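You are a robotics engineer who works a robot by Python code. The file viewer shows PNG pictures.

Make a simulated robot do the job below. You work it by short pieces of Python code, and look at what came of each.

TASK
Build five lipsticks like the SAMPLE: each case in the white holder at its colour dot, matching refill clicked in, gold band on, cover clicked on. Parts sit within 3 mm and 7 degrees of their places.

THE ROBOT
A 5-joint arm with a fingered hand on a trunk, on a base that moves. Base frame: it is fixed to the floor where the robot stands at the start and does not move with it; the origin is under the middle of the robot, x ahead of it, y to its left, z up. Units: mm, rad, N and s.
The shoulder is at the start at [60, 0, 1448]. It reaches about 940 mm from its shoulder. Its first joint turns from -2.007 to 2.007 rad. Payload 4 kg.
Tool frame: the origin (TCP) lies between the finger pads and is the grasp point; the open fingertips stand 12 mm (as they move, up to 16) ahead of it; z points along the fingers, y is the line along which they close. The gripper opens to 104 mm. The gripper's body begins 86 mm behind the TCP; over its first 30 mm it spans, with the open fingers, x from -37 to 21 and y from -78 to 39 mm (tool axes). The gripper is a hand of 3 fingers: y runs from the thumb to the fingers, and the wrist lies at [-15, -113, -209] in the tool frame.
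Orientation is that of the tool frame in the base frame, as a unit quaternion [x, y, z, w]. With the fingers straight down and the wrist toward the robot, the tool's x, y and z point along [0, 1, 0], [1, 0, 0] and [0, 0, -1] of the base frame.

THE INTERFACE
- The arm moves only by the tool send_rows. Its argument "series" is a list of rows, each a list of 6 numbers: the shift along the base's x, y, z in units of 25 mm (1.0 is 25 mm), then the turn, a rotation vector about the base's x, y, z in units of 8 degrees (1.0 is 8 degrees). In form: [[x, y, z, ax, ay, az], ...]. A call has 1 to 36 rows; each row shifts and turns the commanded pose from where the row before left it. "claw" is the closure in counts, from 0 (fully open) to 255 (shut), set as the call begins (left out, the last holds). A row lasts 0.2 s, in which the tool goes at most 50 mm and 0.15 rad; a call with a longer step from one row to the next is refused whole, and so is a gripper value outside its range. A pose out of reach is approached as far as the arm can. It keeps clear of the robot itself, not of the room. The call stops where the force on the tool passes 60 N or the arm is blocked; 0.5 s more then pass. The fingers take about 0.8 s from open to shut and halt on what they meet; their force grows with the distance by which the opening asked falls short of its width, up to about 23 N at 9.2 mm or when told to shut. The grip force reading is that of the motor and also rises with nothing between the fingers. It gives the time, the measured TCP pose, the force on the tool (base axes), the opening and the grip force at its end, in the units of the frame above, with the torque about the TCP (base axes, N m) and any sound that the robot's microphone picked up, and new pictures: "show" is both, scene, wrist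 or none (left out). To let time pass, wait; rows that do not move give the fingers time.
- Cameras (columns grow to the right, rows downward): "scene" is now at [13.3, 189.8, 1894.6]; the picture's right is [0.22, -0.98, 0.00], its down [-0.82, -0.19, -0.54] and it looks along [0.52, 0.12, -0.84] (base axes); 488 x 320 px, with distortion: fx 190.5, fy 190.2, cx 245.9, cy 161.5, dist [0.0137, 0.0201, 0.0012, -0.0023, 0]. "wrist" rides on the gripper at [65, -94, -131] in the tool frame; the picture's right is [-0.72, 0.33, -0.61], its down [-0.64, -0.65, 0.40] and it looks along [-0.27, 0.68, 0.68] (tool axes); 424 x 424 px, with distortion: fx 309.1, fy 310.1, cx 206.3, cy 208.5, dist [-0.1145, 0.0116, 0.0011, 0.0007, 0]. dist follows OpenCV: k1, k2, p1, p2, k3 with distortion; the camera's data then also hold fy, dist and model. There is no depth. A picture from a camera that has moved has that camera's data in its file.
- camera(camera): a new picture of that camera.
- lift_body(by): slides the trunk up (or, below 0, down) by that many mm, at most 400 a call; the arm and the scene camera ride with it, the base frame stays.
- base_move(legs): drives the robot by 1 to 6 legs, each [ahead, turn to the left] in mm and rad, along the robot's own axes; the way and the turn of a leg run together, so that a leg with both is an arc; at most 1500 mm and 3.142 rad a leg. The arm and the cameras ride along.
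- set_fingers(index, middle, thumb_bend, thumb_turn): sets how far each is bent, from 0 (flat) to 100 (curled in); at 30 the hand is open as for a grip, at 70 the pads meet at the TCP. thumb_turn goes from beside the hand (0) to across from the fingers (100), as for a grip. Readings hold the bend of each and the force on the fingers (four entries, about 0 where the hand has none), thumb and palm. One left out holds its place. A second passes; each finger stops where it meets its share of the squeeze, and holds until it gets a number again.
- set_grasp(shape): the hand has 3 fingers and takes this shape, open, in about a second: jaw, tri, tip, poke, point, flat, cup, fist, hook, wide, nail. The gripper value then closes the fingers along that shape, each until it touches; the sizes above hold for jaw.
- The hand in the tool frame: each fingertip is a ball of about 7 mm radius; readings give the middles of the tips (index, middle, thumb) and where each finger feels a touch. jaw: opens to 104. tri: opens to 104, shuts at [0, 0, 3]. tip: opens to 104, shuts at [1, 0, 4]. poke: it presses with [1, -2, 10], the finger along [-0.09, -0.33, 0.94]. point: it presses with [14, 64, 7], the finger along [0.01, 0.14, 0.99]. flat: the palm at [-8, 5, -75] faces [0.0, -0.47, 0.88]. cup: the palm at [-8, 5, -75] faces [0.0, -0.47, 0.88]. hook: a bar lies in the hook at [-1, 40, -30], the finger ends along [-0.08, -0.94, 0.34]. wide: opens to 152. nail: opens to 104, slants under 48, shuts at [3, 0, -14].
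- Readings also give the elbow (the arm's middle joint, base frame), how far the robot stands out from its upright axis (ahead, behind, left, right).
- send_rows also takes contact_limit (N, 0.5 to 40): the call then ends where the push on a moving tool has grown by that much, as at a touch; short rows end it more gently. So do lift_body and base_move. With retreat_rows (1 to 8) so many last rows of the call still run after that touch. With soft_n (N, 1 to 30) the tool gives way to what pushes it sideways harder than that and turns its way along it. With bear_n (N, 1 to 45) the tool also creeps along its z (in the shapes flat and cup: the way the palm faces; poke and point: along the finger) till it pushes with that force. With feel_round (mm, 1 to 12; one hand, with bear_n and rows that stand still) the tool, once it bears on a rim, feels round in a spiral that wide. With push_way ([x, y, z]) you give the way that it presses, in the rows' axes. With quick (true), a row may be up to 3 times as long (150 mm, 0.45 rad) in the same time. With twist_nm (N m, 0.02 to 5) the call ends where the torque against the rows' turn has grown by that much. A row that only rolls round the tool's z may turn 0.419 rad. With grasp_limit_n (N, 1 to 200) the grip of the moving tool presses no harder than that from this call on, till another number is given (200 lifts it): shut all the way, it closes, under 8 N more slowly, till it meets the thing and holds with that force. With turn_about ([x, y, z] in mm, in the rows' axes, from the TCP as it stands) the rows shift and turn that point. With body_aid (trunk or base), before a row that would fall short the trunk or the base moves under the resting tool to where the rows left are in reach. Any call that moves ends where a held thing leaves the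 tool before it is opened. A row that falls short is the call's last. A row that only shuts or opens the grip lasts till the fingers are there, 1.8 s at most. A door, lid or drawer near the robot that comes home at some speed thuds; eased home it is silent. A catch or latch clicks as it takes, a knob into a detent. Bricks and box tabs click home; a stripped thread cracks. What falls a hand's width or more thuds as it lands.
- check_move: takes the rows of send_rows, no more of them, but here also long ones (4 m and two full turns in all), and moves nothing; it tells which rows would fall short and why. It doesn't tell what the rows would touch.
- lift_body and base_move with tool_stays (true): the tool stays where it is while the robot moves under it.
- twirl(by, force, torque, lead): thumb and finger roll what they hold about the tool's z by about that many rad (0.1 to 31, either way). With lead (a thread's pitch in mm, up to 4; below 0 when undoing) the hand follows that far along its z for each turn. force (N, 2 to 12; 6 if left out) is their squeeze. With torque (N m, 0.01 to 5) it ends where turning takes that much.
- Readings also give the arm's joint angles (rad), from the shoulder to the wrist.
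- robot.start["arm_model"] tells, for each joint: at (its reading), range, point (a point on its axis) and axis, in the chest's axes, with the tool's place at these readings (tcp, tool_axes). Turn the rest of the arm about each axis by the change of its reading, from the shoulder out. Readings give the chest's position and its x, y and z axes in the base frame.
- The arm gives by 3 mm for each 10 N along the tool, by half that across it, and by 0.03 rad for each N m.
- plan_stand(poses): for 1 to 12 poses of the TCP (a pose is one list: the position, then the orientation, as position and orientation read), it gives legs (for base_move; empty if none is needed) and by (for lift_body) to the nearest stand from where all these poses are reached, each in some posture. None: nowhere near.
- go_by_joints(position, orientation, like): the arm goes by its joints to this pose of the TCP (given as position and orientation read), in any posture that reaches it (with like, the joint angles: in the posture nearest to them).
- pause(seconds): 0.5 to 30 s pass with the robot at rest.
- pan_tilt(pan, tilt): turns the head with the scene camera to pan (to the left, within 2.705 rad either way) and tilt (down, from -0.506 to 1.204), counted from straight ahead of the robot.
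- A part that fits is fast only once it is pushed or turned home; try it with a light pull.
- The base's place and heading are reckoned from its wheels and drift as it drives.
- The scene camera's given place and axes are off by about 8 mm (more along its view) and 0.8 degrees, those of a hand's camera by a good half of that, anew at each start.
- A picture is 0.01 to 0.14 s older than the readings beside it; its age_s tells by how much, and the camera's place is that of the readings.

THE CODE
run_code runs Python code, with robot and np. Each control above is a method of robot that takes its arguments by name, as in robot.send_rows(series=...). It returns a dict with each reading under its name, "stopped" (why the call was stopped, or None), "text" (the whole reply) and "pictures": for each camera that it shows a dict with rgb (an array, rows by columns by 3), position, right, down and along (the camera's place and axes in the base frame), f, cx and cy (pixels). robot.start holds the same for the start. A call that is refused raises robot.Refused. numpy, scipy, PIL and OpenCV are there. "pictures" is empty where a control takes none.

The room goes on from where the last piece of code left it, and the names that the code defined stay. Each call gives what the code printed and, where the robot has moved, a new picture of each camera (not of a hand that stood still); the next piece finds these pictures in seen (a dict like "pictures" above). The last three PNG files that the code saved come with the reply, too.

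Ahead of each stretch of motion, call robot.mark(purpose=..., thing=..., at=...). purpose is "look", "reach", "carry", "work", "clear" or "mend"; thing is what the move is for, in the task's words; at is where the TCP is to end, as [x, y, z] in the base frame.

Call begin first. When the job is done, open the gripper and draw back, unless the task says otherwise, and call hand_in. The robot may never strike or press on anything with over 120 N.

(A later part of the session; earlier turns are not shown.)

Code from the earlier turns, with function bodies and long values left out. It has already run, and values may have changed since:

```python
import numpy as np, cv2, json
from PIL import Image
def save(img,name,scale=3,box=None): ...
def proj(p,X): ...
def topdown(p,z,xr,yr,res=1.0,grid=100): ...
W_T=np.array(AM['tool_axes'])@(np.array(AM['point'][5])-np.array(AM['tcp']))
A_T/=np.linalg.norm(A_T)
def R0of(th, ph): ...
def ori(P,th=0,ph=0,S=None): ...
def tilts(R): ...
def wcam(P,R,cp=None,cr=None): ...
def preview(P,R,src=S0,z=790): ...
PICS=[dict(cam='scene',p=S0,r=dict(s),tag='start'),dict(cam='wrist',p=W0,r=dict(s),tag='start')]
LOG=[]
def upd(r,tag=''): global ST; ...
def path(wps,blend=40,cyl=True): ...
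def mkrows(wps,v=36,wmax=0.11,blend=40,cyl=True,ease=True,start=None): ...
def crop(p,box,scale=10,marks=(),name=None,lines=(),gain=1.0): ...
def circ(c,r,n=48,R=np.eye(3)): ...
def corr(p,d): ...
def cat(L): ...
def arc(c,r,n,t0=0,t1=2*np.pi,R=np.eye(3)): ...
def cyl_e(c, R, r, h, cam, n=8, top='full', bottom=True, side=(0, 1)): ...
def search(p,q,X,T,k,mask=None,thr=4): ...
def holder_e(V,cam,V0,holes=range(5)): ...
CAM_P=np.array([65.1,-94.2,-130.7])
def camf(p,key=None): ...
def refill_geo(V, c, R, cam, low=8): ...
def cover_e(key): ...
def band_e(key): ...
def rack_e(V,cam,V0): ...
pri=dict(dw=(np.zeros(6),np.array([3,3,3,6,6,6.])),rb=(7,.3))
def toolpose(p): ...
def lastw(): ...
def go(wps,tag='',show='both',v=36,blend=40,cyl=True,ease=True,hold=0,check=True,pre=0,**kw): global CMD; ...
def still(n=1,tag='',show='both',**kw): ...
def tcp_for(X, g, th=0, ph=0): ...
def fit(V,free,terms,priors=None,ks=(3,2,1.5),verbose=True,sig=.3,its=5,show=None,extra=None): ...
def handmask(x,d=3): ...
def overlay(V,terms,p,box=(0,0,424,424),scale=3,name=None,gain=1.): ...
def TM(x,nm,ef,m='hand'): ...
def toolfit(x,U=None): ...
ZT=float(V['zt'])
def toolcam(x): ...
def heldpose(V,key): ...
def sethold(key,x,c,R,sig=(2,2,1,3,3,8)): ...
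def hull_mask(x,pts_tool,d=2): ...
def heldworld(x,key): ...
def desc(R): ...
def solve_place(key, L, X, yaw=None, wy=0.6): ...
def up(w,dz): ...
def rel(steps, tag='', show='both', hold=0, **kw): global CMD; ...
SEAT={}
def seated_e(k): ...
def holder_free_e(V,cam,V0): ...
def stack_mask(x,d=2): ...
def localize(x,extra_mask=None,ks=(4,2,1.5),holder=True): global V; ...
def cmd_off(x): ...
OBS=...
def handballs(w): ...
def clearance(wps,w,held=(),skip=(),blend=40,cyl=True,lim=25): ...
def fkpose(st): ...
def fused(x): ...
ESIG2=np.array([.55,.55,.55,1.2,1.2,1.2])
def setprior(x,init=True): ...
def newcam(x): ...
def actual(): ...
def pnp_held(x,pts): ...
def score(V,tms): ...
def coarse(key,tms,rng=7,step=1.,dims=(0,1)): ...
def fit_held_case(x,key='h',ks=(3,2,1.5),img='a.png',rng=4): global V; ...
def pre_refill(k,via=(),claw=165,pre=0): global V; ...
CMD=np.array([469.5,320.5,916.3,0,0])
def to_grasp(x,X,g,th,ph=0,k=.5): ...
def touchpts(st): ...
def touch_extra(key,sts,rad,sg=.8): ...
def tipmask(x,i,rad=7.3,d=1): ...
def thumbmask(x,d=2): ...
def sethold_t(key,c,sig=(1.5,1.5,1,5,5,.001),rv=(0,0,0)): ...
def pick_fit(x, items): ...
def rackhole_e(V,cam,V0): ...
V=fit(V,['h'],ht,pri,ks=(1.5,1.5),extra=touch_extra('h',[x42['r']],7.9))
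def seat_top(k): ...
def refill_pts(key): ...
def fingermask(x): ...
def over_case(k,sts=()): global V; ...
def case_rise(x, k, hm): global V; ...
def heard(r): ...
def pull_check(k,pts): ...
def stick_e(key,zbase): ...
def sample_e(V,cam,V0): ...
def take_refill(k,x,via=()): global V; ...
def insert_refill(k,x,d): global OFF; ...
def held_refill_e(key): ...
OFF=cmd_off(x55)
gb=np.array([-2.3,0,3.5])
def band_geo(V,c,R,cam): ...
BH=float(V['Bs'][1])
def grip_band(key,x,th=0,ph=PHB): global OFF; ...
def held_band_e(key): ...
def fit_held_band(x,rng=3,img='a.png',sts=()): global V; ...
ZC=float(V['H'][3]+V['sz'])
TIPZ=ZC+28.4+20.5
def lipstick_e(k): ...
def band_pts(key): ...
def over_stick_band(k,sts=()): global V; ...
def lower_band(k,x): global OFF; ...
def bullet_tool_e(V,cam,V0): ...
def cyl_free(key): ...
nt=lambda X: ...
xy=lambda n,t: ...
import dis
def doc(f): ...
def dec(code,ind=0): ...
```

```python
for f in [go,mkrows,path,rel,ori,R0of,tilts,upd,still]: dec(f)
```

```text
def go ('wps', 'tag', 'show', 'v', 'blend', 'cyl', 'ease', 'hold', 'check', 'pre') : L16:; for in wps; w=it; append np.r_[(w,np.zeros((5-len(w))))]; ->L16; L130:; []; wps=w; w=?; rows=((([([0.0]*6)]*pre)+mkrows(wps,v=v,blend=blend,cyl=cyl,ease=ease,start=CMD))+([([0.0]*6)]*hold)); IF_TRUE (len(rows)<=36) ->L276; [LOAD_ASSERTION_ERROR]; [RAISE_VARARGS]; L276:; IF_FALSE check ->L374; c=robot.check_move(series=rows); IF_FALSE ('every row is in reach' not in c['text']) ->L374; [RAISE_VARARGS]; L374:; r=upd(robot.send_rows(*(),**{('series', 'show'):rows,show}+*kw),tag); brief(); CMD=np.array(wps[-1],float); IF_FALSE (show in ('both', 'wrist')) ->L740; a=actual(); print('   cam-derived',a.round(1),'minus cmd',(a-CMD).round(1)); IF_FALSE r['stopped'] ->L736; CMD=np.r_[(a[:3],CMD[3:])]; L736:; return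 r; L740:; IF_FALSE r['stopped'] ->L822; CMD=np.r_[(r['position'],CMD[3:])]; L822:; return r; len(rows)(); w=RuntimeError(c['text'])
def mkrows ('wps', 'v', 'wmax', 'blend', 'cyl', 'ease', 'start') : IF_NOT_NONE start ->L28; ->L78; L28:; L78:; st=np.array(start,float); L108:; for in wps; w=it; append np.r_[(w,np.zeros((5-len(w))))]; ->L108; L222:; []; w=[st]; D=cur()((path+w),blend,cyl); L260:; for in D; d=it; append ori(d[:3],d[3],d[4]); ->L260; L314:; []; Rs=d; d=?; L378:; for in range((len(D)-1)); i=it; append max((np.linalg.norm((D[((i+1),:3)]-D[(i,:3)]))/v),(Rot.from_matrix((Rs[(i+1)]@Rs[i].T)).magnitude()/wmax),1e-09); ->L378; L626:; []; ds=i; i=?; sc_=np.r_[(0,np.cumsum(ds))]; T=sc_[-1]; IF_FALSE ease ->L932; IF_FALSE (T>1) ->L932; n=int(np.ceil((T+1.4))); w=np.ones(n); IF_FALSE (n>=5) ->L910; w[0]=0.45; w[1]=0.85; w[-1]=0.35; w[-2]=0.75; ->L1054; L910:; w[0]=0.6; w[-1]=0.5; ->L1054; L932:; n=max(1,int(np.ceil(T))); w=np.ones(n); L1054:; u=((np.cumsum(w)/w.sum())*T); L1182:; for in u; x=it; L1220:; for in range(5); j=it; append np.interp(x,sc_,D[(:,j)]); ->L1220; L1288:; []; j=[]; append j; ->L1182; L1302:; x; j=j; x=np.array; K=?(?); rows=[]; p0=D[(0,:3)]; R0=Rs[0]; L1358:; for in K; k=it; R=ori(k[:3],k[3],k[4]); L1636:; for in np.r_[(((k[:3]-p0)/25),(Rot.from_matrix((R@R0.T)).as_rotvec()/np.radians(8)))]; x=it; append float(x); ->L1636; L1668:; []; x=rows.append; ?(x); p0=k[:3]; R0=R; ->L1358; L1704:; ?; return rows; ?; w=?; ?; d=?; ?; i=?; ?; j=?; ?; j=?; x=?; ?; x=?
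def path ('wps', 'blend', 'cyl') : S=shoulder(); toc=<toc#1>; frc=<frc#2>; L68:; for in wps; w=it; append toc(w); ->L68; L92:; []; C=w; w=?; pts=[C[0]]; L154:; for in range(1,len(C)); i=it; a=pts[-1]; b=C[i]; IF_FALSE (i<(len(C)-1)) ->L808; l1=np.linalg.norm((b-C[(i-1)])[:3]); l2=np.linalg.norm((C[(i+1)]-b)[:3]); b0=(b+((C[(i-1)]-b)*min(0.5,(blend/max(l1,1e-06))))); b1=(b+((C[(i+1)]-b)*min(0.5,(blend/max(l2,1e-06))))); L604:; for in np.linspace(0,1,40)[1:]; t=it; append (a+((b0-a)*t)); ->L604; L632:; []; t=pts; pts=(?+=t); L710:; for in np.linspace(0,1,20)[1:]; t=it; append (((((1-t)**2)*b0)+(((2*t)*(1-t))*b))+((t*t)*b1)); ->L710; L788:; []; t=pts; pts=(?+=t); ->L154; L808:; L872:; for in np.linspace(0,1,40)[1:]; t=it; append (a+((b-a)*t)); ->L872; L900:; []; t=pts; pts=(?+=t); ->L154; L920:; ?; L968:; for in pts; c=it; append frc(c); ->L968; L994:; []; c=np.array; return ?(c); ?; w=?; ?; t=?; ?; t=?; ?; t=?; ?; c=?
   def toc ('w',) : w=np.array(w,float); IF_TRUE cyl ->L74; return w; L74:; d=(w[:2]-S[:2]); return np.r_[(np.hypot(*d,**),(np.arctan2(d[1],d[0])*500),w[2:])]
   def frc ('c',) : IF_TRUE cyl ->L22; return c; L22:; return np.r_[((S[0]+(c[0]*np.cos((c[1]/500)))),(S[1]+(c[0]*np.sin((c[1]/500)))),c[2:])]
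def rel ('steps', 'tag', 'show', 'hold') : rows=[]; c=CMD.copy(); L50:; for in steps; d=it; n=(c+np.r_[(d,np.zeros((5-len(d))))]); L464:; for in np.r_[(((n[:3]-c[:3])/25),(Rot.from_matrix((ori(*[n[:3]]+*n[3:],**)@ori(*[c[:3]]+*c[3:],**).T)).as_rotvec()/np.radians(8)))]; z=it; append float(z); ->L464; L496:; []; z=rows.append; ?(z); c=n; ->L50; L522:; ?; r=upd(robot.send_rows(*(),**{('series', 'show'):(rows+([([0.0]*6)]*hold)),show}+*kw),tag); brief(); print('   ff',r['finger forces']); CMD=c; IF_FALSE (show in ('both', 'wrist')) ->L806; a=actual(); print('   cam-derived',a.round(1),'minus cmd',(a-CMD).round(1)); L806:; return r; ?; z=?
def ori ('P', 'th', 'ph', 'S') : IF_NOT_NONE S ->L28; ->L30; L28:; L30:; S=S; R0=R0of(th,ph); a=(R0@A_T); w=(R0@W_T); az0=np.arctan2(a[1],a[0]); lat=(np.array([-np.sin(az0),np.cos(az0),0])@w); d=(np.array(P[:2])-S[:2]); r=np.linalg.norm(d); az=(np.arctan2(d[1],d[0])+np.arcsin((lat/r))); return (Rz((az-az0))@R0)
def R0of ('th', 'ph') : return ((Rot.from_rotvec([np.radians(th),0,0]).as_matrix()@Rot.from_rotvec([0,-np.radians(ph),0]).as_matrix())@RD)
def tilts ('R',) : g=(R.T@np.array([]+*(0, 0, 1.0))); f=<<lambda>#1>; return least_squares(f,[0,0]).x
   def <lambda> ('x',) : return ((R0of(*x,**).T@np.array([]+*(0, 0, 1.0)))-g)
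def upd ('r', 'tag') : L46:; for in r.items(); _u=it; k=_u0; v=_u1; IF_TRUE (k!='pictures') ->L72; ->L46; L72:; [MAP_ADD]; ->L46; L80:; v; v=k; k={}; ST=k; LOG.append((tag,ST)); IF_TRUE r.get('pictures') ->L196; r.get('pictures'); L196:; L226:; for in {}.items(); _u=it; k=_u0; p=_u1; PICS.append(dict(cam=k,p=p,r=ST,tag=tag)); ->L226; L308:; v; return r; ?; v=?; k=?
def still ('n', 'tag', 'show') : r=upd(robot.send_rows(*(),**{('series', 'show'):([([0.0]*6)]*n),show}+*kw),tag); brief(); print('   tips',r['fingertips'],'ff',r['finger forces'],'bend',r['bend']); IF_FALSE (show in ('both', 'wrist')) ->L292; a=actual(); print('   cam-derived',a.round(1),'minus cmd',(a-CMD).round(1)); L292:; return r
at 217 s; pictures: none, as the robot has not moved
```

```python
gc=np.array([-2.3,0,3.5]); CH=41.96; GZ=30.0
Xc=np.r_[V['cov3'],ZT+GZ]
Pg=np.r_[tcp_for(Xc,gc,0,0),0,0]
w1=up(CMD,66); w1[3:]=CMD[3:]
pre_=up(Pg,32)
wps=[w1,up(Pg,66),pre_]
print(Pg)
clearance(wps,38,skip=('seat_orange',),blend=25)
robot.mark(purpose='clear',thing='gold band on the orange case',at=w1[:3].round(1).tolist())
```

```text
[668.64542405 415.70015845 833.50191426   0.           0.        ]
   clearance {'cov3': 18.4, 'stick_orange': 7.6}
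at 217 s; pictures: none, as the robot has not moved
```

```python
go([w1],'rel_band',show='wrist',pre=1,claw=160,v=30)
xa=lastw()
robot.mark(purpose='reach',thing='cover for the orange lipstick',at=Pg[:3].round(1).tolist())
go([up(Pg,66),pre_],'pre_cov3',v=45,hold=1)
x=newcam(lastw())
crop(xa['p'],(60,150,330,424),4,name='b.png')
```

```text
t 218.9 P [375.9, 194.3, 915.2] th,ph [1.4 0.5] yaw 27.2 F [0.2, -0.2, -0.2] M [0.04, 0.02, 0.03] w 39.0 gf 0.0 stop None
   cam-derived [375.  193.5 915.5   1.3   0.6] minus cmd [-1.8  1.3 -1.8  0.3 -0.3]
t 221.6 P [668.3, 416.8, 866.1] th,ph [ 0.1 -0.1] yaw 33.3 F [-0.5, 0.2, -0.7] M [0.01, 0.01, 0.01] w 39.0 gf 0.1 stop None
   cam-derived [667.7 417.7 865.8   0.1  -0.1] minus cmd [-0.9  2.   0.3  0.1 -0.1]
at 222 s; pictures: scene, wrist, b.png
```

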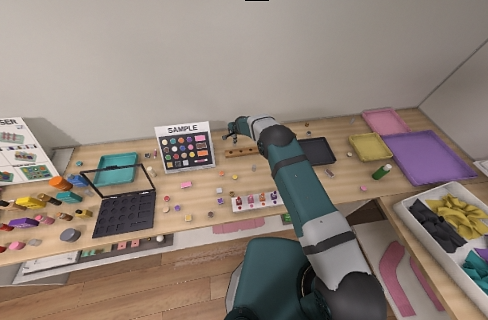

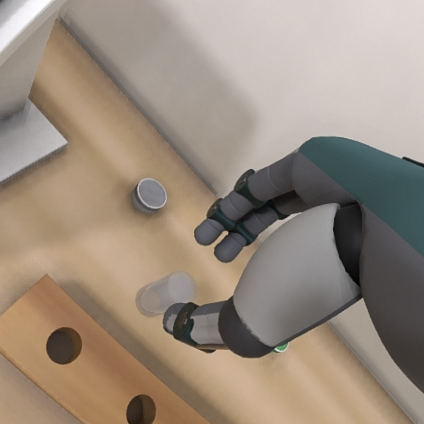

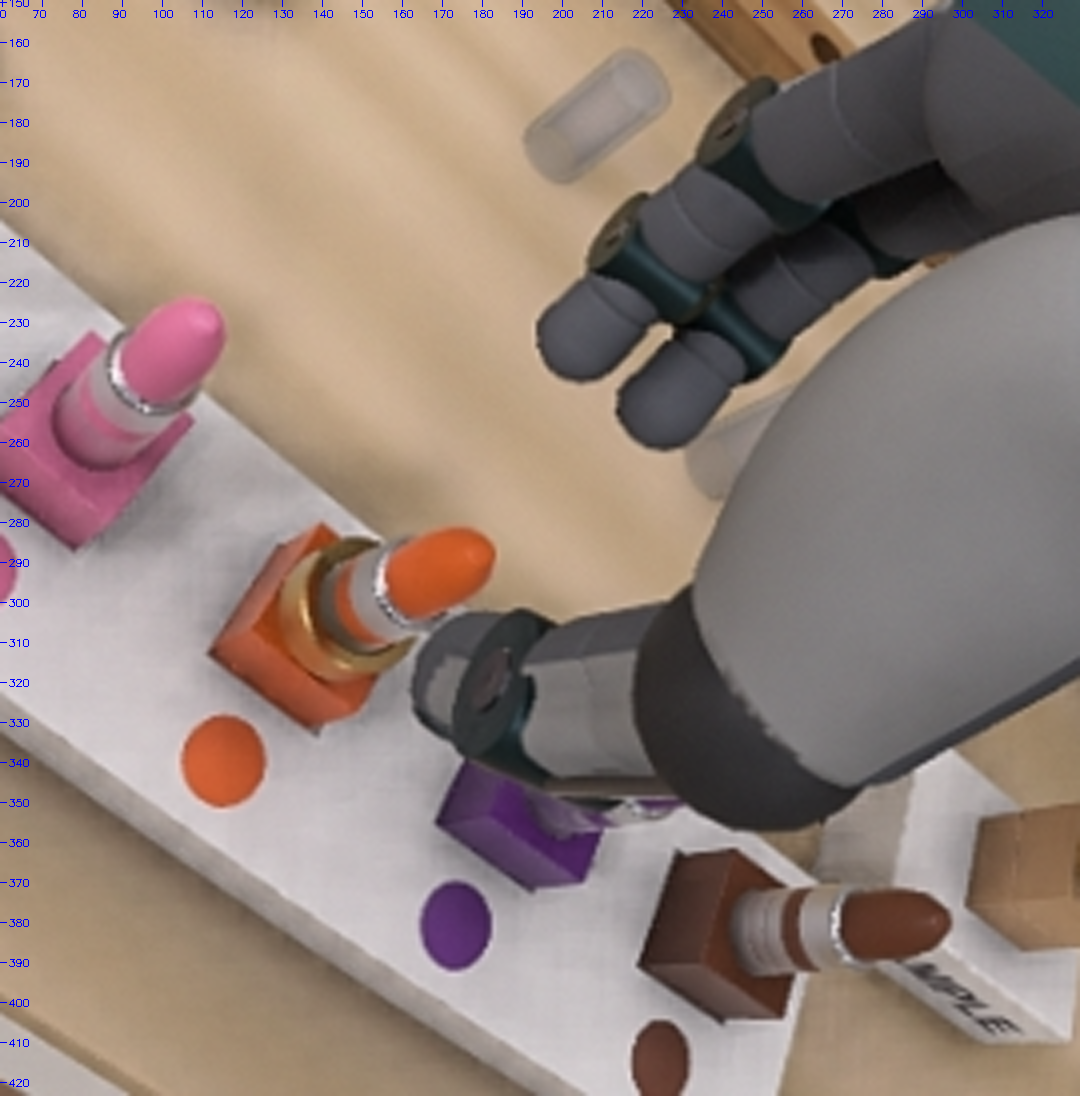

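```python
xa=newcam(xa); localize(xa)
V['bo']=np.r_[V['s_orange'][:2],ZC+BH]
def band_on_e(key):
    def f(V,cam,V0):
        c=np.array(V[key]); ro,h,ri=V['Bs']; R=np.eye(3); d=cam-c; a=np.arctan2(d[1],d[0])
        return cat([cyl_e(c,R,ro,h,cam,12,top='near',side=None),arc(c,ri,10,a-1.3,a+1.3,R)])
    return f
tm=[TM(xa,'b',band_on_e('bo'),thumbmask(xa))]
V=fit(V,['bo'],tm,{'bo':(V['bo'].copy(),np.array([1,1,2.]))},ks=(2.5,1.5,1.2))
overlay(V,tm,xa['p'],(100,265,200,345),9,'b.png')
def fit_cover(key,x,rng=4,mask=None):
    global V
    m=thumbmask(x) if mask is None else mask
    tm=[TM(x,'c',cover_e(key),m)]
    if rng: coarse(key,tm,rng,1.0)
    V=fit(V,[key],tm,{key:(V[key].copy(),np.array([3.,3]))},ks=(2.5,1.5,1.2))
    u=proj(x['cf'](V),np.r_[V[key],ZT+20])[0]
    overlay(V,tm,x['p'],(u[0]-50,u[1]-45,u[0]+50,u[1]+45),9,'a.png')
    return tm
print(V['cov3']); fit_cover('cov3',x)
```

```text
e71 [-0.39 -1.07  0.39  1.31  0.49  0.57] +- [0.17 0.14 0.08 0.4  0.54 0.38]
H@71:90/0.07 rack@71:50/0.05 cov1@71:30/0.06 band0@71:14/0.09
   tool fit [375.6 194.4 915.7] minus cmd [-293.1 -221.3   50.2]
bo [379.01 191.33 847.93] +- [0.58 0.11 1.14]
b@71:31/0.26
[669.90258728 413.77414167]
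   coarse cov3 [-1.  0.] 3.35
cov3 [669.16 413.61] +- [0.1  0.06]
c@70:24/0.19
at 222 s; pictures: b.png, a.png
```

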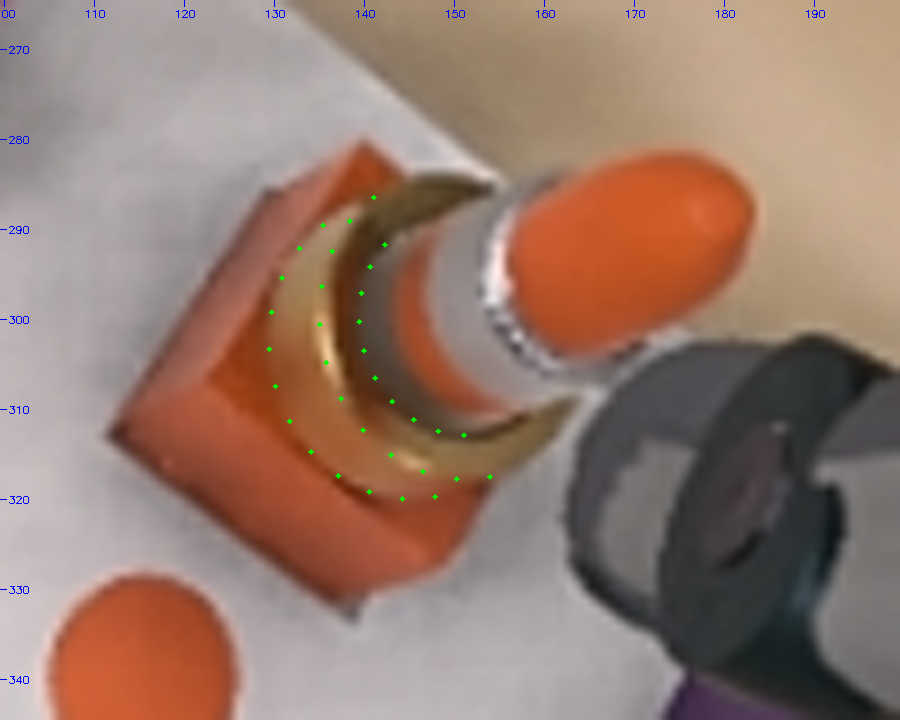

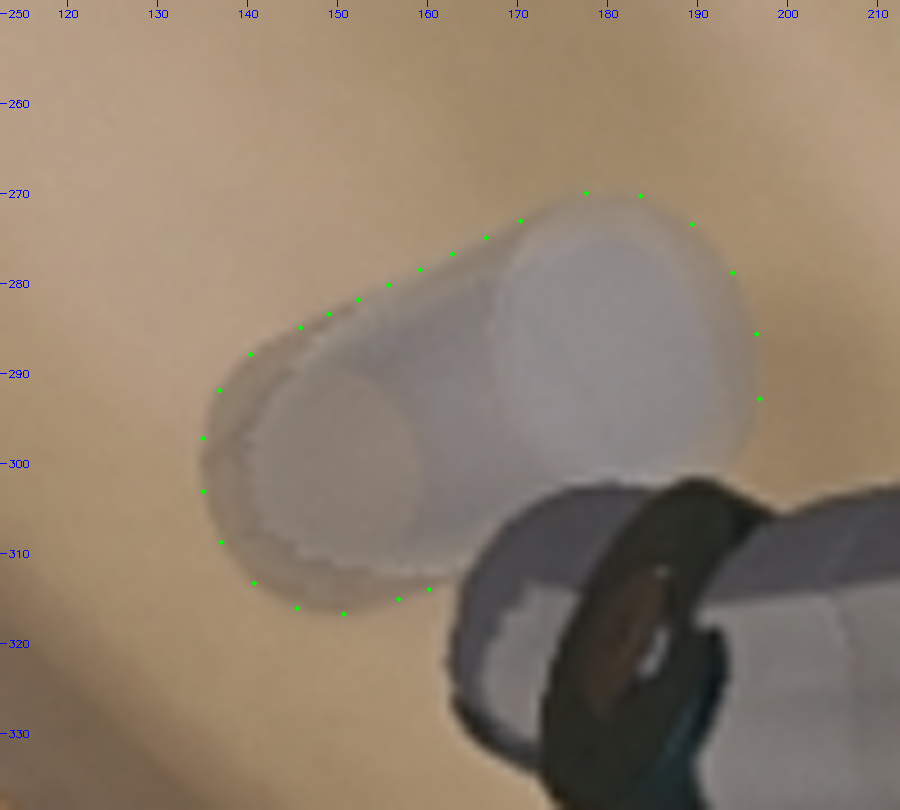

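```python
def grip_cover(key,x,th=0,ph=0,F=10):
    global OFF
    T=to_grasp(x,np.r_[V[key],ZT+GZ],gc,th,ph,k=0.75); OFF=cmd_off(x)
    d=T-CMD; dz=d[2]; d1=d.copy(); d1[2]=0
    r=rel([d1*0.7+np.r_[0,0,dz*0.3,0,0], d1*0.3+np.r_[0,0,dz*0.35,0,0],(0,0,dz*0.25),(0,0,dz*0.1)],'at_'+key,show=None)
    r=still(3,'grip_'+key,claw=255,grasp_limit_n=F)
    return newcam(lastw())
x=grip_cover('cov3',x)
crop(x['p'],(130,215,270,335),7,name='a.png',gain=1.2)
```

```text
Pg [667.9 415.5 833.5] off [-0.9  2.   0.3]
Traceback (most recent call last):
  File "code111", line 8, in <module>
    x=grip_cover('cov3',x)
  File "code111", line 5, in grip_cover
    r=rel([d1*0.7+np.r_[0,0,dz*0.3,0,0], d1*0.3+np.r_[0,0,dz*0.35,0,0],(0,0,dz*0.25),(0,0,dz*0.1)],'at_'+key,show=None)
  File "code26", line 9, in rel
    r=upd(robot.send_rows(series=rows+[[0.]*6]*hold,show=show,**kw),tag);brief();print('   ff',r['finger forces'])
          ~~~~~~~~~~~~~~~^^^^^^^^^^^^^^^^^^^^^^^^^^^^^^^^^^^^^^^^^^
Refused: show must be both, scene, wrist or none
at 222 s; pictures: none, as the robot has not moved
```

```python
def grip_cover(key,x,th=0,ph=0,F=10):
    global OFF
    T=to_grasp(x,np.r_[V[key],ZT+GZ],gc,th,ph,k=0.75); OFF=cmd_off(x)
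    d=T-CMD; dz=d[2]; d1=d.copy(); d1[2]=0
    r=rel([d1*0.7+np.r_[0,0,dz*0.3,0,0], d1*0.3+np.r_[0,0,dz*0.35,0,0],(0,0,dz*0.25),(0,0,dz*0.1)],'at_'+key,show='none')
    r=still(3,'grip_'+key,claw=255,grasp_limit_n=F)
    return newcam(lastw())
x=grip_cover('cov3',x)
crop(x['p'],(130,215,270,335),7,name='a.png',gain=1.2)
```

```text
Pg [667.9 415.5 833.5] off [-0.9  2.   0.3]
t 222.7 P [668.8, 416.3, 832.3] th,ph [ 0.  -0.2] yaw 33.3 F [0.1, 0.4, 0.8] M [0.03, -0.02, -0.04] w 39.0 gf 0.1 stop None
   ff [0.0, 0.0, 0.0, 0.0, 0.0, 0.1]
t 224.6 P [668.7, 416.2, 832.7] th,ph [ 0.  -0.2] yaw 33.3 F [0.4, -0.2, 0.4] M [0.0, 0.0, 0.02] w 14.4 gf 7.0 stop None
    ['mean force: [0.08, -0.21, 0.46]', 'touch: [[2.8, 11.6, 5.1], [-8.7, 10.2, 4.8], [-1.0, -10.9, 2.9]]']
   tips [[6.3, 15.2, 4.2], [-10.2, 14.3, 4.7], [1.6, -15.2, 2.8]] ff [2.8, 3.6, 0.0, 0.1, 6.2, 0.1] bend [64.0, 64.0, 65.0, 100.0]
   cam-derived [667.6 415.7 833.9   0.1  -0.1] minus cmd [-1.   1.6  0.8  0.1 -0.1]
at 225 s; pictures: scene, wrist, a.png
```

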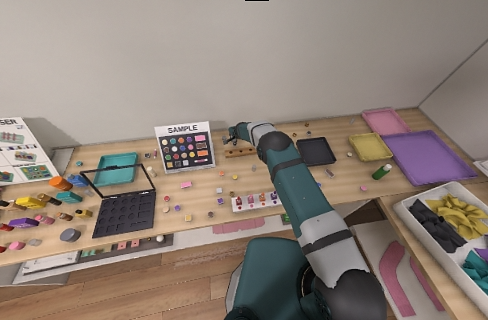

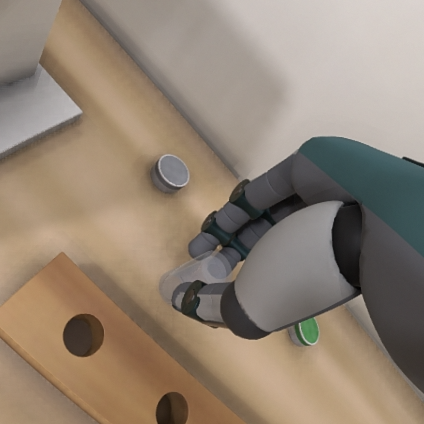

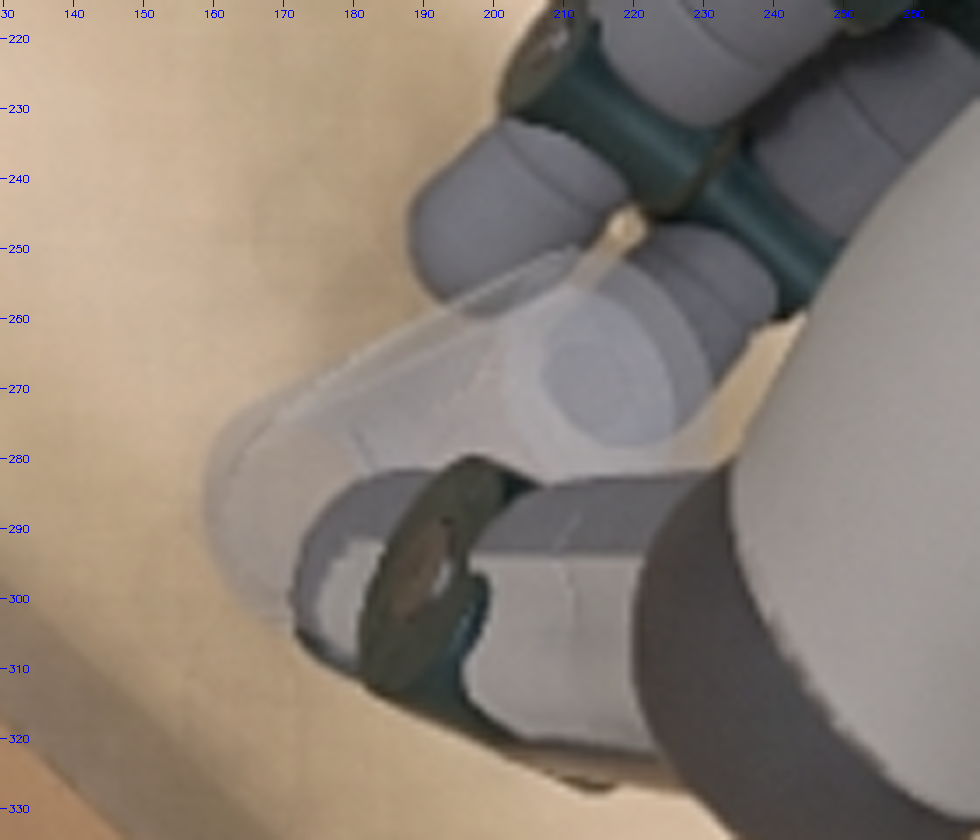

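```python
def held_cover_e(key):
    def f(V,cam,V0):
        c,R=heldpose(V,key); r,h=V['Vs']; d=R.T@(cam-c); a=np.arctan2(d[1],d[0]); b=np.arccos(r/np.hypot(d[0],d[1]))
        return cat([cyl_e(c,R,r,h,cam,20,top='far',bottom=False),arc(c-R[:,2]*h,r,24,a-b,a+b,R)])
    return f
def cover_pts(key):
    c,R=heldpose(V,key); return np.vstack([circ(c,11,16,R),circ(c-R[:,2]*CH,11,16,R)])
def fit_held_cover(x,rng=0,img='a.png',sts=(),ks=(2,1.5,1.2),mask=None):
    global V
    m=thumbmask(x,1) if mask is None else thumbmask(x,1)|mask
    ht=[('held',x['p'],toolcam(x),held_cover_e('h'),m)]
    if rng: coarse('h',ht,rng,0.75)
    V=fit(V,['h'],ht,pri,ks=ks,extra=touch_extra('h',[x['r']]+list(sts),10.9,1.0))
    c,R=heldworld(x,'h'); print('   held top',c.round(1),'bottom',(c-R[:,2]*CH).round(1),desc(R))
    if img: overlay(V,ht,x['p'],(145,235,245,315),10,img,gain=1.2)
    return ht
sethold('h',x,[*V['cov3'],ZT+CH],np.eye(3),sig=(2,2,.6,3,3,.001))
print(V['h'])
ht=fit_held_cover(x,rng=2)
```

```text
[-2.57955492  0.20482018 -8.02272459  0.          0.          0.        ]
   coarse h [-0.5  1. ] 4.19
h [-2.97  0.8  -8.55  0.41  0.11  0.  ] +- [0.27 0.41 0.4  0.38 0.26 0.  ]
held:56/0.15
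   held top [669.9 413.6 842.5] bottom [669.6 413.5 800.5] lean(x,y) [0.4 0.1] yaw -0.0
at 225 s; pictures: a.png
```

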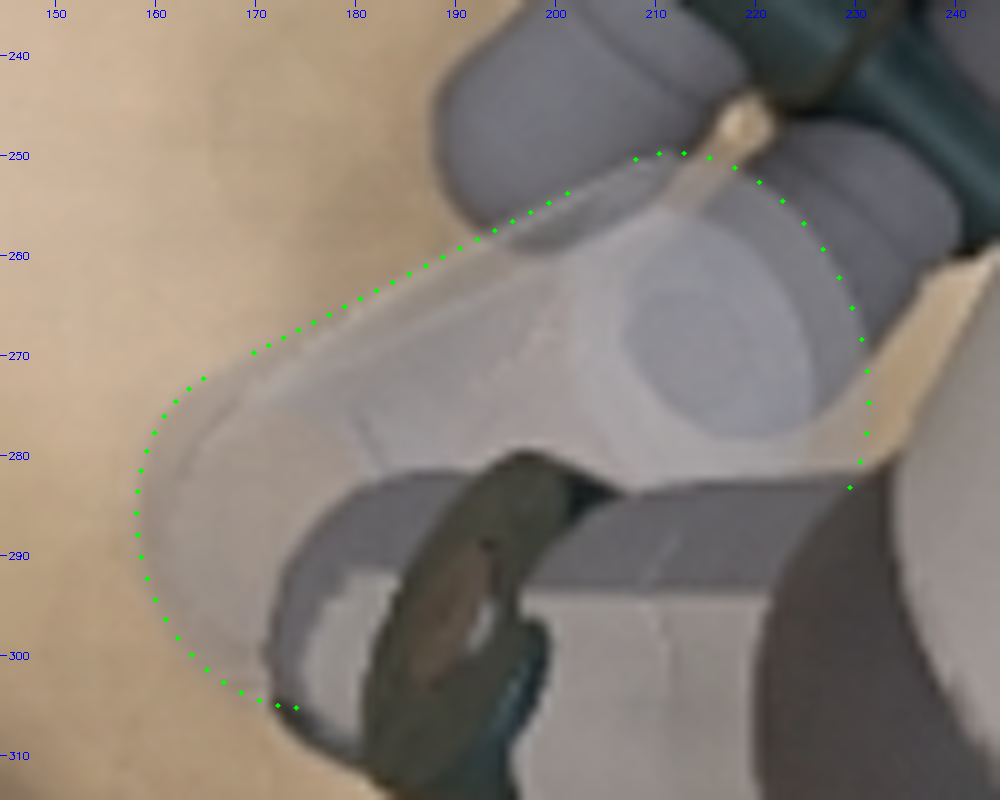

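```python
def carry_cover(k,via=(),lift=70,v=42):
    T=solve_place('h',CH,np.r_[V['s_'+k][:2],TIPZ+2])
    w1=up(CMD,lift)
    wps=[w1]+list(via)+[up(T,26),T]
    c,R=heldpose(V,'h'); hb=[np.r_[c-R[:,2]*(CH-11),11]]
    cl=clearance(wps,16,held=hb,blend=30)
    return wps,T
OBS.pop('cov3')
wps,T=carry_cover('orange')
```

```text
plan [375.8 192.4 924.2] [-0.   0.3] lean(x,y) [-0. -0.] yaw -4.1
   clearance {'stick_orange': 5.2}
at 225 s; pictures: none, as the robot has not moved
```

```python
robot.mark(purpose='carry',thing='cover onto the orange lipstick',at=up(T,-42)[:3].round(1).tolist())
go(wps,'over_c_orange',v=42,blend=30,hold=1)
def lip_band_e(k):
    le=lipstick_e(k)
    return le
def over_stick_cover(k,sts=()):
    global V
    x=newcam(lastw())
    pri['h']=(V['h'].copy(),np.array([1.5,1.5,.6,3,3,.001]))
    q=corr(x['p'],V['dw']+V[x['ek']])
    ht=fit_held_cover(x,img=None,sts=sts)
    hm=hull_mask(x,cover_pts('h'),d=1)
    localize(x,hm)
    tm=[TM(x,'stick',stick_top_e(k),thumbmask(x)|tipmask(x,0,7.3,1))]
    pr=dict(pri); V['ax']=np.r_[V['s_'+k][:2],28.4]; pr['ax']=(V['ax'].copy(),np.array([1.,1.,.3]))
    V=fit(V,['ax'],tm,pr,ks=(2.5,1.5,1.2))
    c,R=heldworld(x,'h'); d=(c-R[:,2]*CH)-np.r_[V['ax'][:2],TIPZ]
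    print('   cover bottom - axis',d.round(2),desc(R),'ax-s',(V['ax'][:2]-V['s_'+k][:2]).round(2))
    overlay(V,ht+tm,x['p'],(100,235,245,345),8,'a.png')
    return x,d
def stick_top_e(k): return stick_e('ax',ZC)
dec(refill_geo)
x,d=over_stick_cover('orange')
```

```text
t 227.6 P [375.8, 192.0, 922.2] th,ph [0.1 0.1] yaw 28.9 F [0.3, 0.0, 0.3] M [0.0, -0.01, 0.01] w 14.2 gf 7.1 stop None
    ['touch: [[2.1, 9.2, 4.0], [-7.9, 10.4, 4.0], [-1.4, -9.9, 3.5]]']
   cam-derived [374.2 192.1 922.1   0.1  -0. ] minus cmd [-1.6 -0.3 -2.2  0.1 -0.4]
def refill_geo ('V', 'c', 'R', 'cam', 'low') : _u=V['Rs']; rs=_u0; z1=_u1; z2=_u2; rb=_u3; lb=_u4; zb=_u5; return cat([cyl_e((c-(R[(:,2)]*z1)),R,rs,(z2-z1),cam,6,top='near',bottom=True,side=None),cyl_e(c,R,rs,(z2+low),cam,8,top=None,bottom=False),ell_e((c+(R[(:,2)]*zb)),R,rb,lb,cam)])
h [-3.27  0.24 -8.81  0.75  0.52  0.  ] +- [0.26 0.4  0.39 0.36 0.26 0.  ]
held:55/0.11
   held top [376.  189.4 930.9] bottom [375.4 189.5 888.9] lean(x,y) [ 0.9 -0.1] yaw -4.2
e73 [ 1.06  0.12 -0.92  1.75  1.39  1.16] +- [0.17 0.14 0.08 0.4  0.55 0.37]
H@73:95/0.07 rack@73:49/0.04 cov1@73:32/0.09 band0@73:16/0.11
   tool fit [374.5 192.6 922.5] minus cmd [-1.3  0.1 -1.7]
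ax [377.68 191.42  28.41] +- [0.18 0.06 0.27]
stick@73:34/0.15
   cover bottom - axis [-1.98 -1.48  0.52] lean(x,y) [ 0.8 -0.2] yaw -4.3 ax-s [-0.23  1.21]
at 228 s; pictures: scene, wrist, a.png
```

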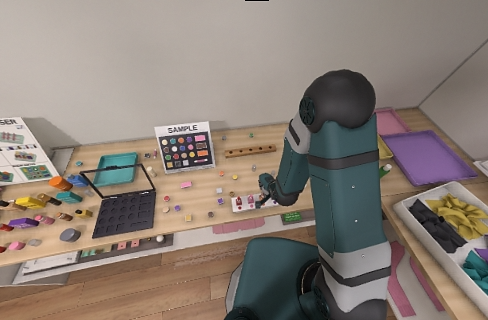

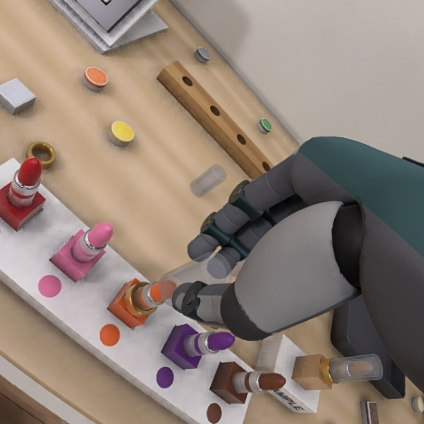

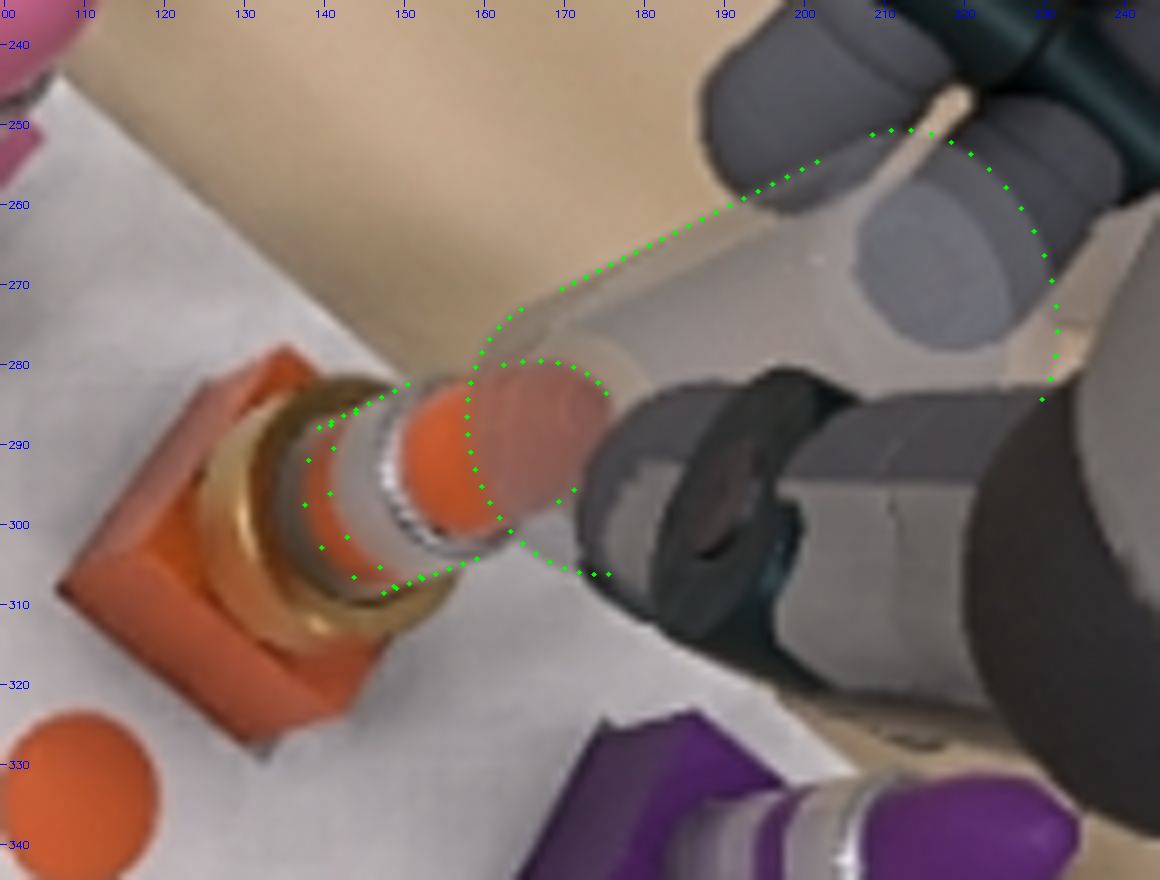

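```python
def lower_cover(k,x,limit=4):
    global OFF
    V['s_'+k][:2]=V['ax'][:2]
    OFF=cmd_off(x); o=OFF.copy(); o[:2]*=0.8; o[3:]*=0.8
    T=solve_place('h',CH,np.r_[V['ax'][:2],TIPZ-3])-o
    c,R=heldworld(x,'h'); z0=toolfit(x)[0][2]-((c-R[:,2]*CH)[2]-(ZC+BH))
    r=rel([T-CMD]+[(0,0,-4)]*8+[(0,0,-3),(0,0,-2),(0,0,-2),(0,0,-1.5)],'on_c'+k,contact_limit=limit)
    a=actual(); print('   gap to band top (if no slip)',round(a[2]-z0,1),heard(r))
    if r['stopped']: CMD[2]=a[2]-OFF[2]-0.3
    x=newcam(lastw()); x['z0']=z0
    crop(x['p'],(130,215,270,335),7,name='a.png',gain=1.2)
    return x
x2=lower_cover('orange',x)
```

```text
plan [376.  194.1 919. ] [-0.4  0.7] lean(x,y) [-0.  0.] yaw -3.3
t 230.8 P [377.3, 194.0, 884.2] th,ph [-0.5  0.7] yaw 29.8 F [0.5, 0.2, 1.8] M [0.01, 0.01, -0.01] w 15.2 gf 8.9 stop stopped in row 13: the force on the tool changed by as much as was asked; the commanded pose now lies on the row's line, as far along as the tool got
    ['touch: [[2.8, 9.2, 3.0], [-8.4, 9.6, 2.7], [-1.0, -9.3, 3.5]]', 'heard: snap', "stopped in row 13: the force on the tool changed by as much as was asked; the commanded pose now lies on the row's line, as far along as the tool got"]
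   ff [3.6, 5.4, 0.1, 0.1, 8.1, 0.1]
   cam-derived [376.1 194.5 883.7  -0.5   0.8] minus cmd [-0.9  0.5  3.5  0.1 -0.1]
   gap to band top (if no slip) 1.5 ['heard: snap']
at 231 s; pictures: scene, wrist, a.png
```

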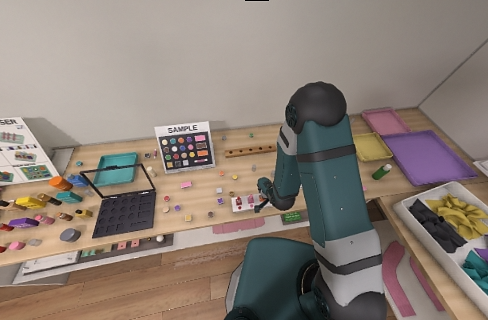

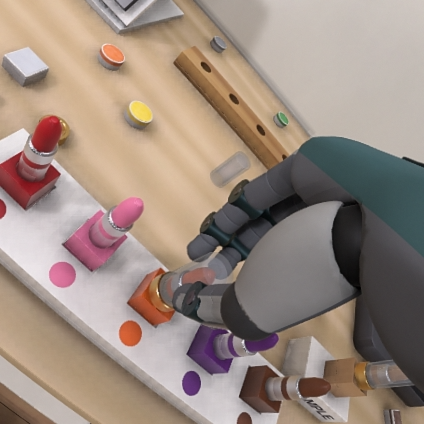

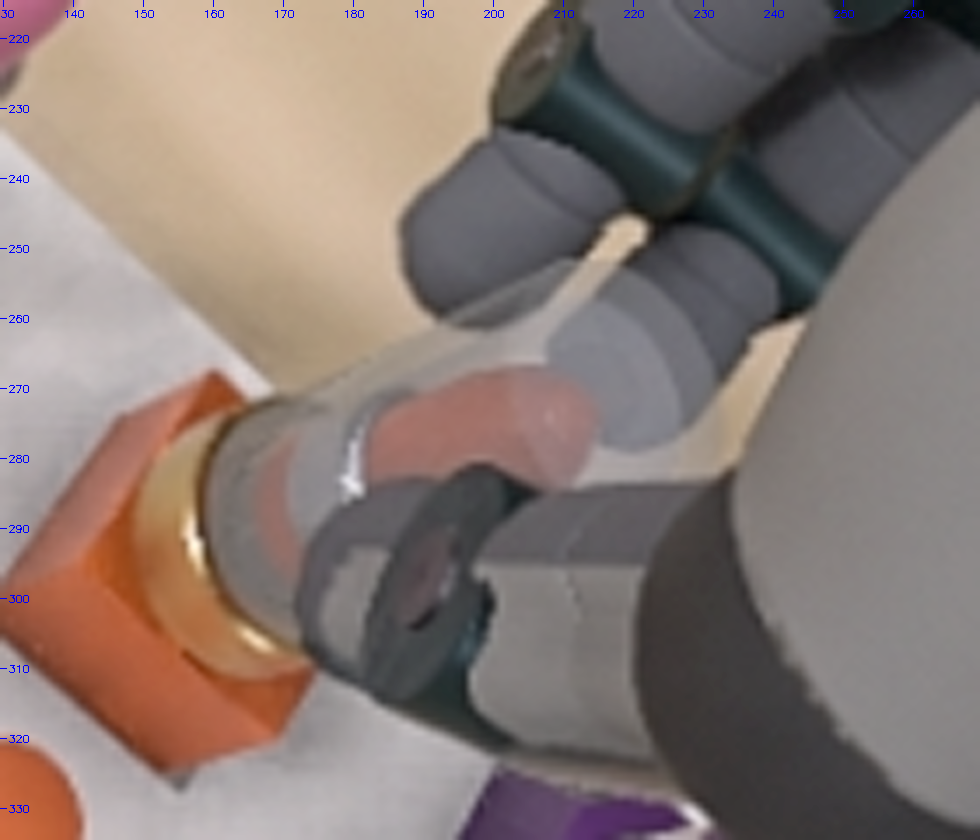

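```python
dec(pull_check); dec(case_rise)
print([ (t,l['clock'],l['position'][2]) for t,l in LOG if 'brown' in t or 'pull' in t][-14:])
```

```text
def pull_check ('k', 'pts') : x0=newcam(lastw()); robot.mark(purpose='work',thing=(k+' refill'),at=CMD[:3].round(1).tolist()); r=rel([(0, 0, 2),(0, 0, 2)],('pull_'+k),contact_limit=6); x1=newcam(lastw()); L306:; for in (x0,x1); x_=it; append crop(x_['p'],(125, 240, 215, 335),7,gain=1.2); ->L306; L346:; []; x_=np.hstack; ?(Image.fromarray(x_)).save('a.png'); case_rise(x0,k,hull_mask(x0,pts)); case_rise(x1,k,hull_mask(x1,pts)); return None; ?; x_=?
def case_rise ('x', 'k', 'hm') : [BEFORE_WITH]; contextlib.redirect_stdout(io.StringIO()); localize(x,hm); None(None,None); L120:; out=[]; L128:; for in (0, 3); z0=it; U=dict(V); U['sz']=(V['sz']+z0); tm=[TM(x,'seat',seated_e(k),(x['m']|hm))]; pr=dict(pri); pr[('s_'+k)]=(V[('s_'+k)].copy(),np.array([]+*(0.4, 0.4, 2.0))); U=fit(U,[('s_'+k),'sz'],tm,pr,ks=(2.5, 1.5),verbose=False); out.append((round(score(U,tm),2),round(float((U['sz']-V['sz'])),2))); ->L128; L572:; ?; print('   case rise (score,mm)',out); return max(out)[1]; [PUSH_EXC_INFO]; [WITH_EXCEPT_START]; IF_TRUE ? ->L646; L646:; ?; [POP_EXCEPT]; ?; ?; ->L120; [POP_EXCEPT]
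[('at_brown2', 67.8, 825.1), ('grip_brown', 70.4, 828.3), ('over_brown', 76.4, 856.2), ('in_brown', 78.7, 835.5), ('pull_rred', 137.2, 864.5), ('pull_orange', 151.9, 864.6), ('pull_purple', 166.6, 863.6), ('pre_rbrown', 171.4, 873.0), ('at_rbrown', 172.5, 845.6), ('grip_rbrown', 174.6, 845.7), ('over_rbrown', 177.8, 883.6), ('in_rbrown', 180.2, 862.1), ('pull_brown', 180.9, 864.8), ('pull_pink', 196.4, 863.4)]
at 231 s; pictures: none, as the robot has not moved
```

```python
SEAT['orange']=3
def pull_cover(k):
    x0=newcam(lastw()); pts=cover_pts('h')
    robot.mark(purpose='work',thing='cover of the '+k+' lipstick (light pull)',at=up(CMD,4)[:3].round(1).tolist())
    r=rel([(0,0,2),(0,0,2)],'pullc_'+k,contact_limit=6)
    x1=newcam(lastw())
    Image.fromarray(np.hstack([crop(x_['p'],(120,240,235,335),6,gain=1.2) for x_ in (x0,x1)])).save('a.png')
    a=case_rise(x0,k,hull_mask(x0,pts)); b=case_rise(x1,k,hull_mask(x1,pts))
    print('   rise',round(b-a,1),'hand',round(toolfit(x1)[0][2]-toolfit(x0)[0][2],1))
pull_cover('orange')
```

```text
t 231.6 P [377.2, 195.0, 886.1] th,ph [-0.5  0.7] yaw 29.8 F [-0.1, 0.7, -0.8] M [0.04, 0.05, 0.0] w 14.7 gf 8.9 stop None
    ['touch: [[2.9, 9.9, 2.6], [-9.6, 9.7, 3.3], [0.0, -10.6, 3.1]]']
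   ff [2.9, 5.1, 0.1, 0.0, 7.6, 0.0]
   cam-derived [375.9 194.1 886.2  -0.5   0.7] minus cmd [-1.1  0.  -2.9  0.1 -0.2]
   case rise (score,mm) [(np.float64(5.29), 0.47), (np.float64(5.28), 0.28)]
   case rise (score,mm) [(np.float64(5.32), 2.82), (np.float64(5.33), 2.86)]
   rise 2.4 hand 2.7
at 232 s; pictures: scene, wrist, a.png
```

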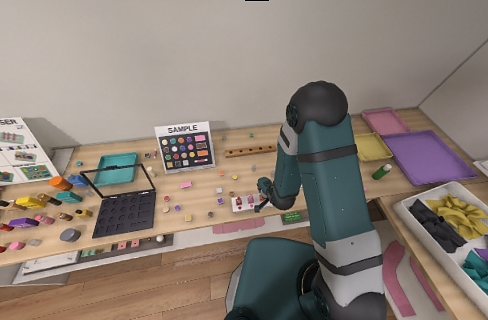

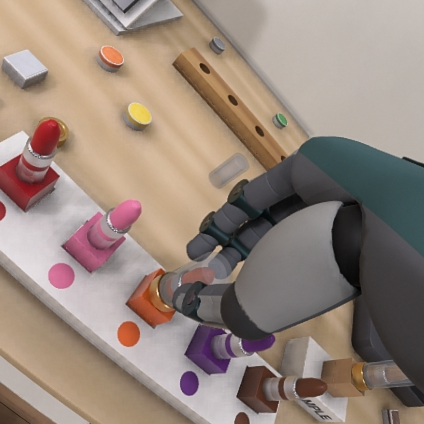

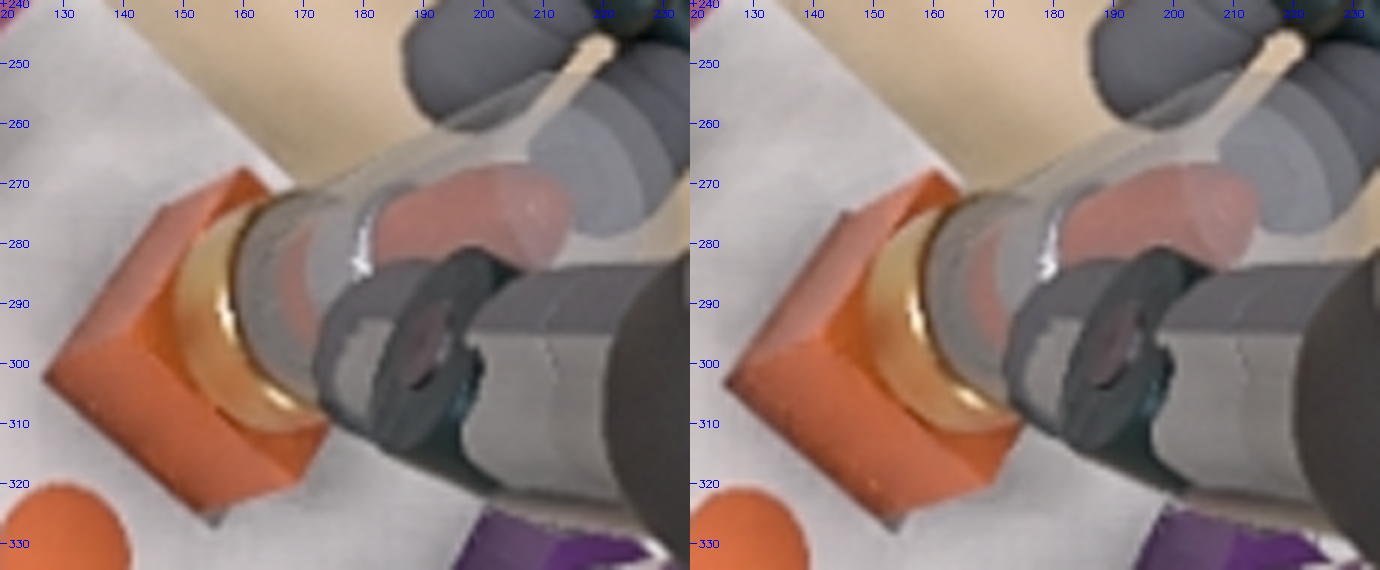

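```python
def release_cover(k,rise=70,claw=160):
    robot.mark(purpose='clear',thing='finished '+k+' lipstick',at=up(CMD,rise-4)[:3].round(1).tolist())
    rel([(0,0,-2.5),(0,0,-1.5)],'down_'+k,show='none')
    go([up(CMD,rise)],'rel_'+k,pre=1,claw=claw,v=34)
release_cover('orange',rise=85)
x=newcam(lastw()); save(x['p']['rgb'],'a.png',2)
sp=[q for q in PICS if q['cam']=='scene']
print(len(sp),[ (q['tag'],np.round(q['p']['position']).tolist(),q['r']['head pan, tilt']) for q in sp if q['tag'] in('snap',) or 'pan' in q['tag']][:20])
```

```text
t 232.2 P [377.2, 195.0, 883.3] th,ph [-0.5  0.7] yaw 29.8 F [0.0, -1.2, 0.5] M [-0.03, -0.01, 0.05] w 14.7 gf 9.1 stop None
    ['touch: [[2.4, 9.6, 3.0], [-9.0, 10.5, 3.1], [-1.6, -9.9, 3.5]]']
   ff [2.8, 5.2, 0.0, 0.0, 7.7, 0.1]
Traceback (most recent call last):
  File "code119", line 5, in <module>
    release_cover('orange',rise=85)
    ~~~~~~~~~~~~~^^^^^^^^^^^^^^^^^^
  File "code119", line 4, in release_cover
    go([up(CMD,rise)],'rel_'+k,pre=1,claw=claw,v=34)
    ~~^^^^^^^^^^^^^^^^^^^^^^^^^^^^^^^^^^^^^^^^^^^^^^
RuntimeError: would fall short: row 5 (row 5: joint 3 at its end (1 is at the shoulder); short by 14.0 mm and 0.0 rad; the last pose is in reach with the trunk moved by 50.0 mm; with body_aid the robot looks for a place from which the rows are in reach)
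fingertips at the last pose, as now bent (base frame): [[386.0, 207.0, 965.0], [394.0, 192.0, 964.0], [364.0, 187.0, 965.0]]
at 232 s; pictures: scene, wrist
```

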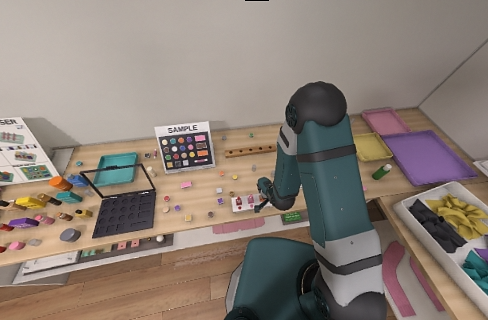

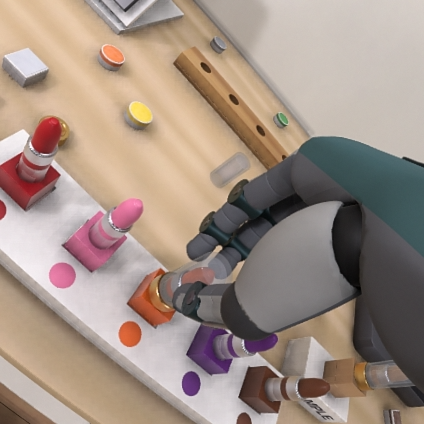

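```python
sp=[q for q in PICS if q['cam']=='scene']
seen_=set()
for i,q in enumerate(sp):
    key=(tuple(np.round(np.array(q['p']['position'])/20).astype(int)),tuple(np.round(q['r'].get('head pan, tilt',[0,0]),1)))
    if key not in seen_: seen_.add(key); print(i,q['tag'],np.round(q['p']['position']),q['r'].get('head pan, tilt'))
save(sp[0]['p']['rgb'],'a.png',3)
save(seen['scene']['rgb'],'b.png',3)
print(robot.start['text'][:3000])
```

```text
0 start [  13.  190. 1895.] [0.222, 1.004]
8 hi_pink [  13.  190. 1895.] [0.222, 1.004]
9 snap [  13.  190. 1693.] [0.222, 1.004]
10 pre_pink [  13.  190. 1693.] [0.222, 1.004]
36 pan [ -50.  258. 1706.] [1.449, 0.852]
67 pan [ -24.   93. 1710.] [-1.15, 0.798]
clock: 0.0
position: [136.7, 274.6, 954.9]
orientation: [0.177, 0.953, 0.246, 0.02]
ft_force: [-0.8, 0.4, -1.2]
moment: [0.01, 0.01, -0.01]
gripper_width: 103.6
finger_force: 0.1
shape: jaw
bend: [30.0, 30.0, 30.0, 97.0]
finger forces: [0.0, 0.1, 0.0, 0.0, 0.0, 0.0]
fingertips: [[5.8, 58.8, 3.1], [-10.9, 59.6, 5.3], [0.6, -59.1, 2.0]]
joint angles: [-1.237, 1.763, 0.0, 2.232, 0.0, -1.997, 0.054]
elbow: [167.2, 308.7, 1346.5]
trunk travel left (down, up): [-961.0, 29.0]
robot x, y, heading: [-0.1, -0.6, -0.002]
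stands out: [286.0, 286.0, 390.0, 326.0]
chest position: [-0.1, 0.5, 1448.1]
chest axes: [[1.0, 0.0, 0.0], [0.0, 1.0, -0.0002], [0.0, 0.0002, 1.0]]
head pan, tilt: [0.222, 1.004]
at 232 s; pictures: a.png, b.png
```

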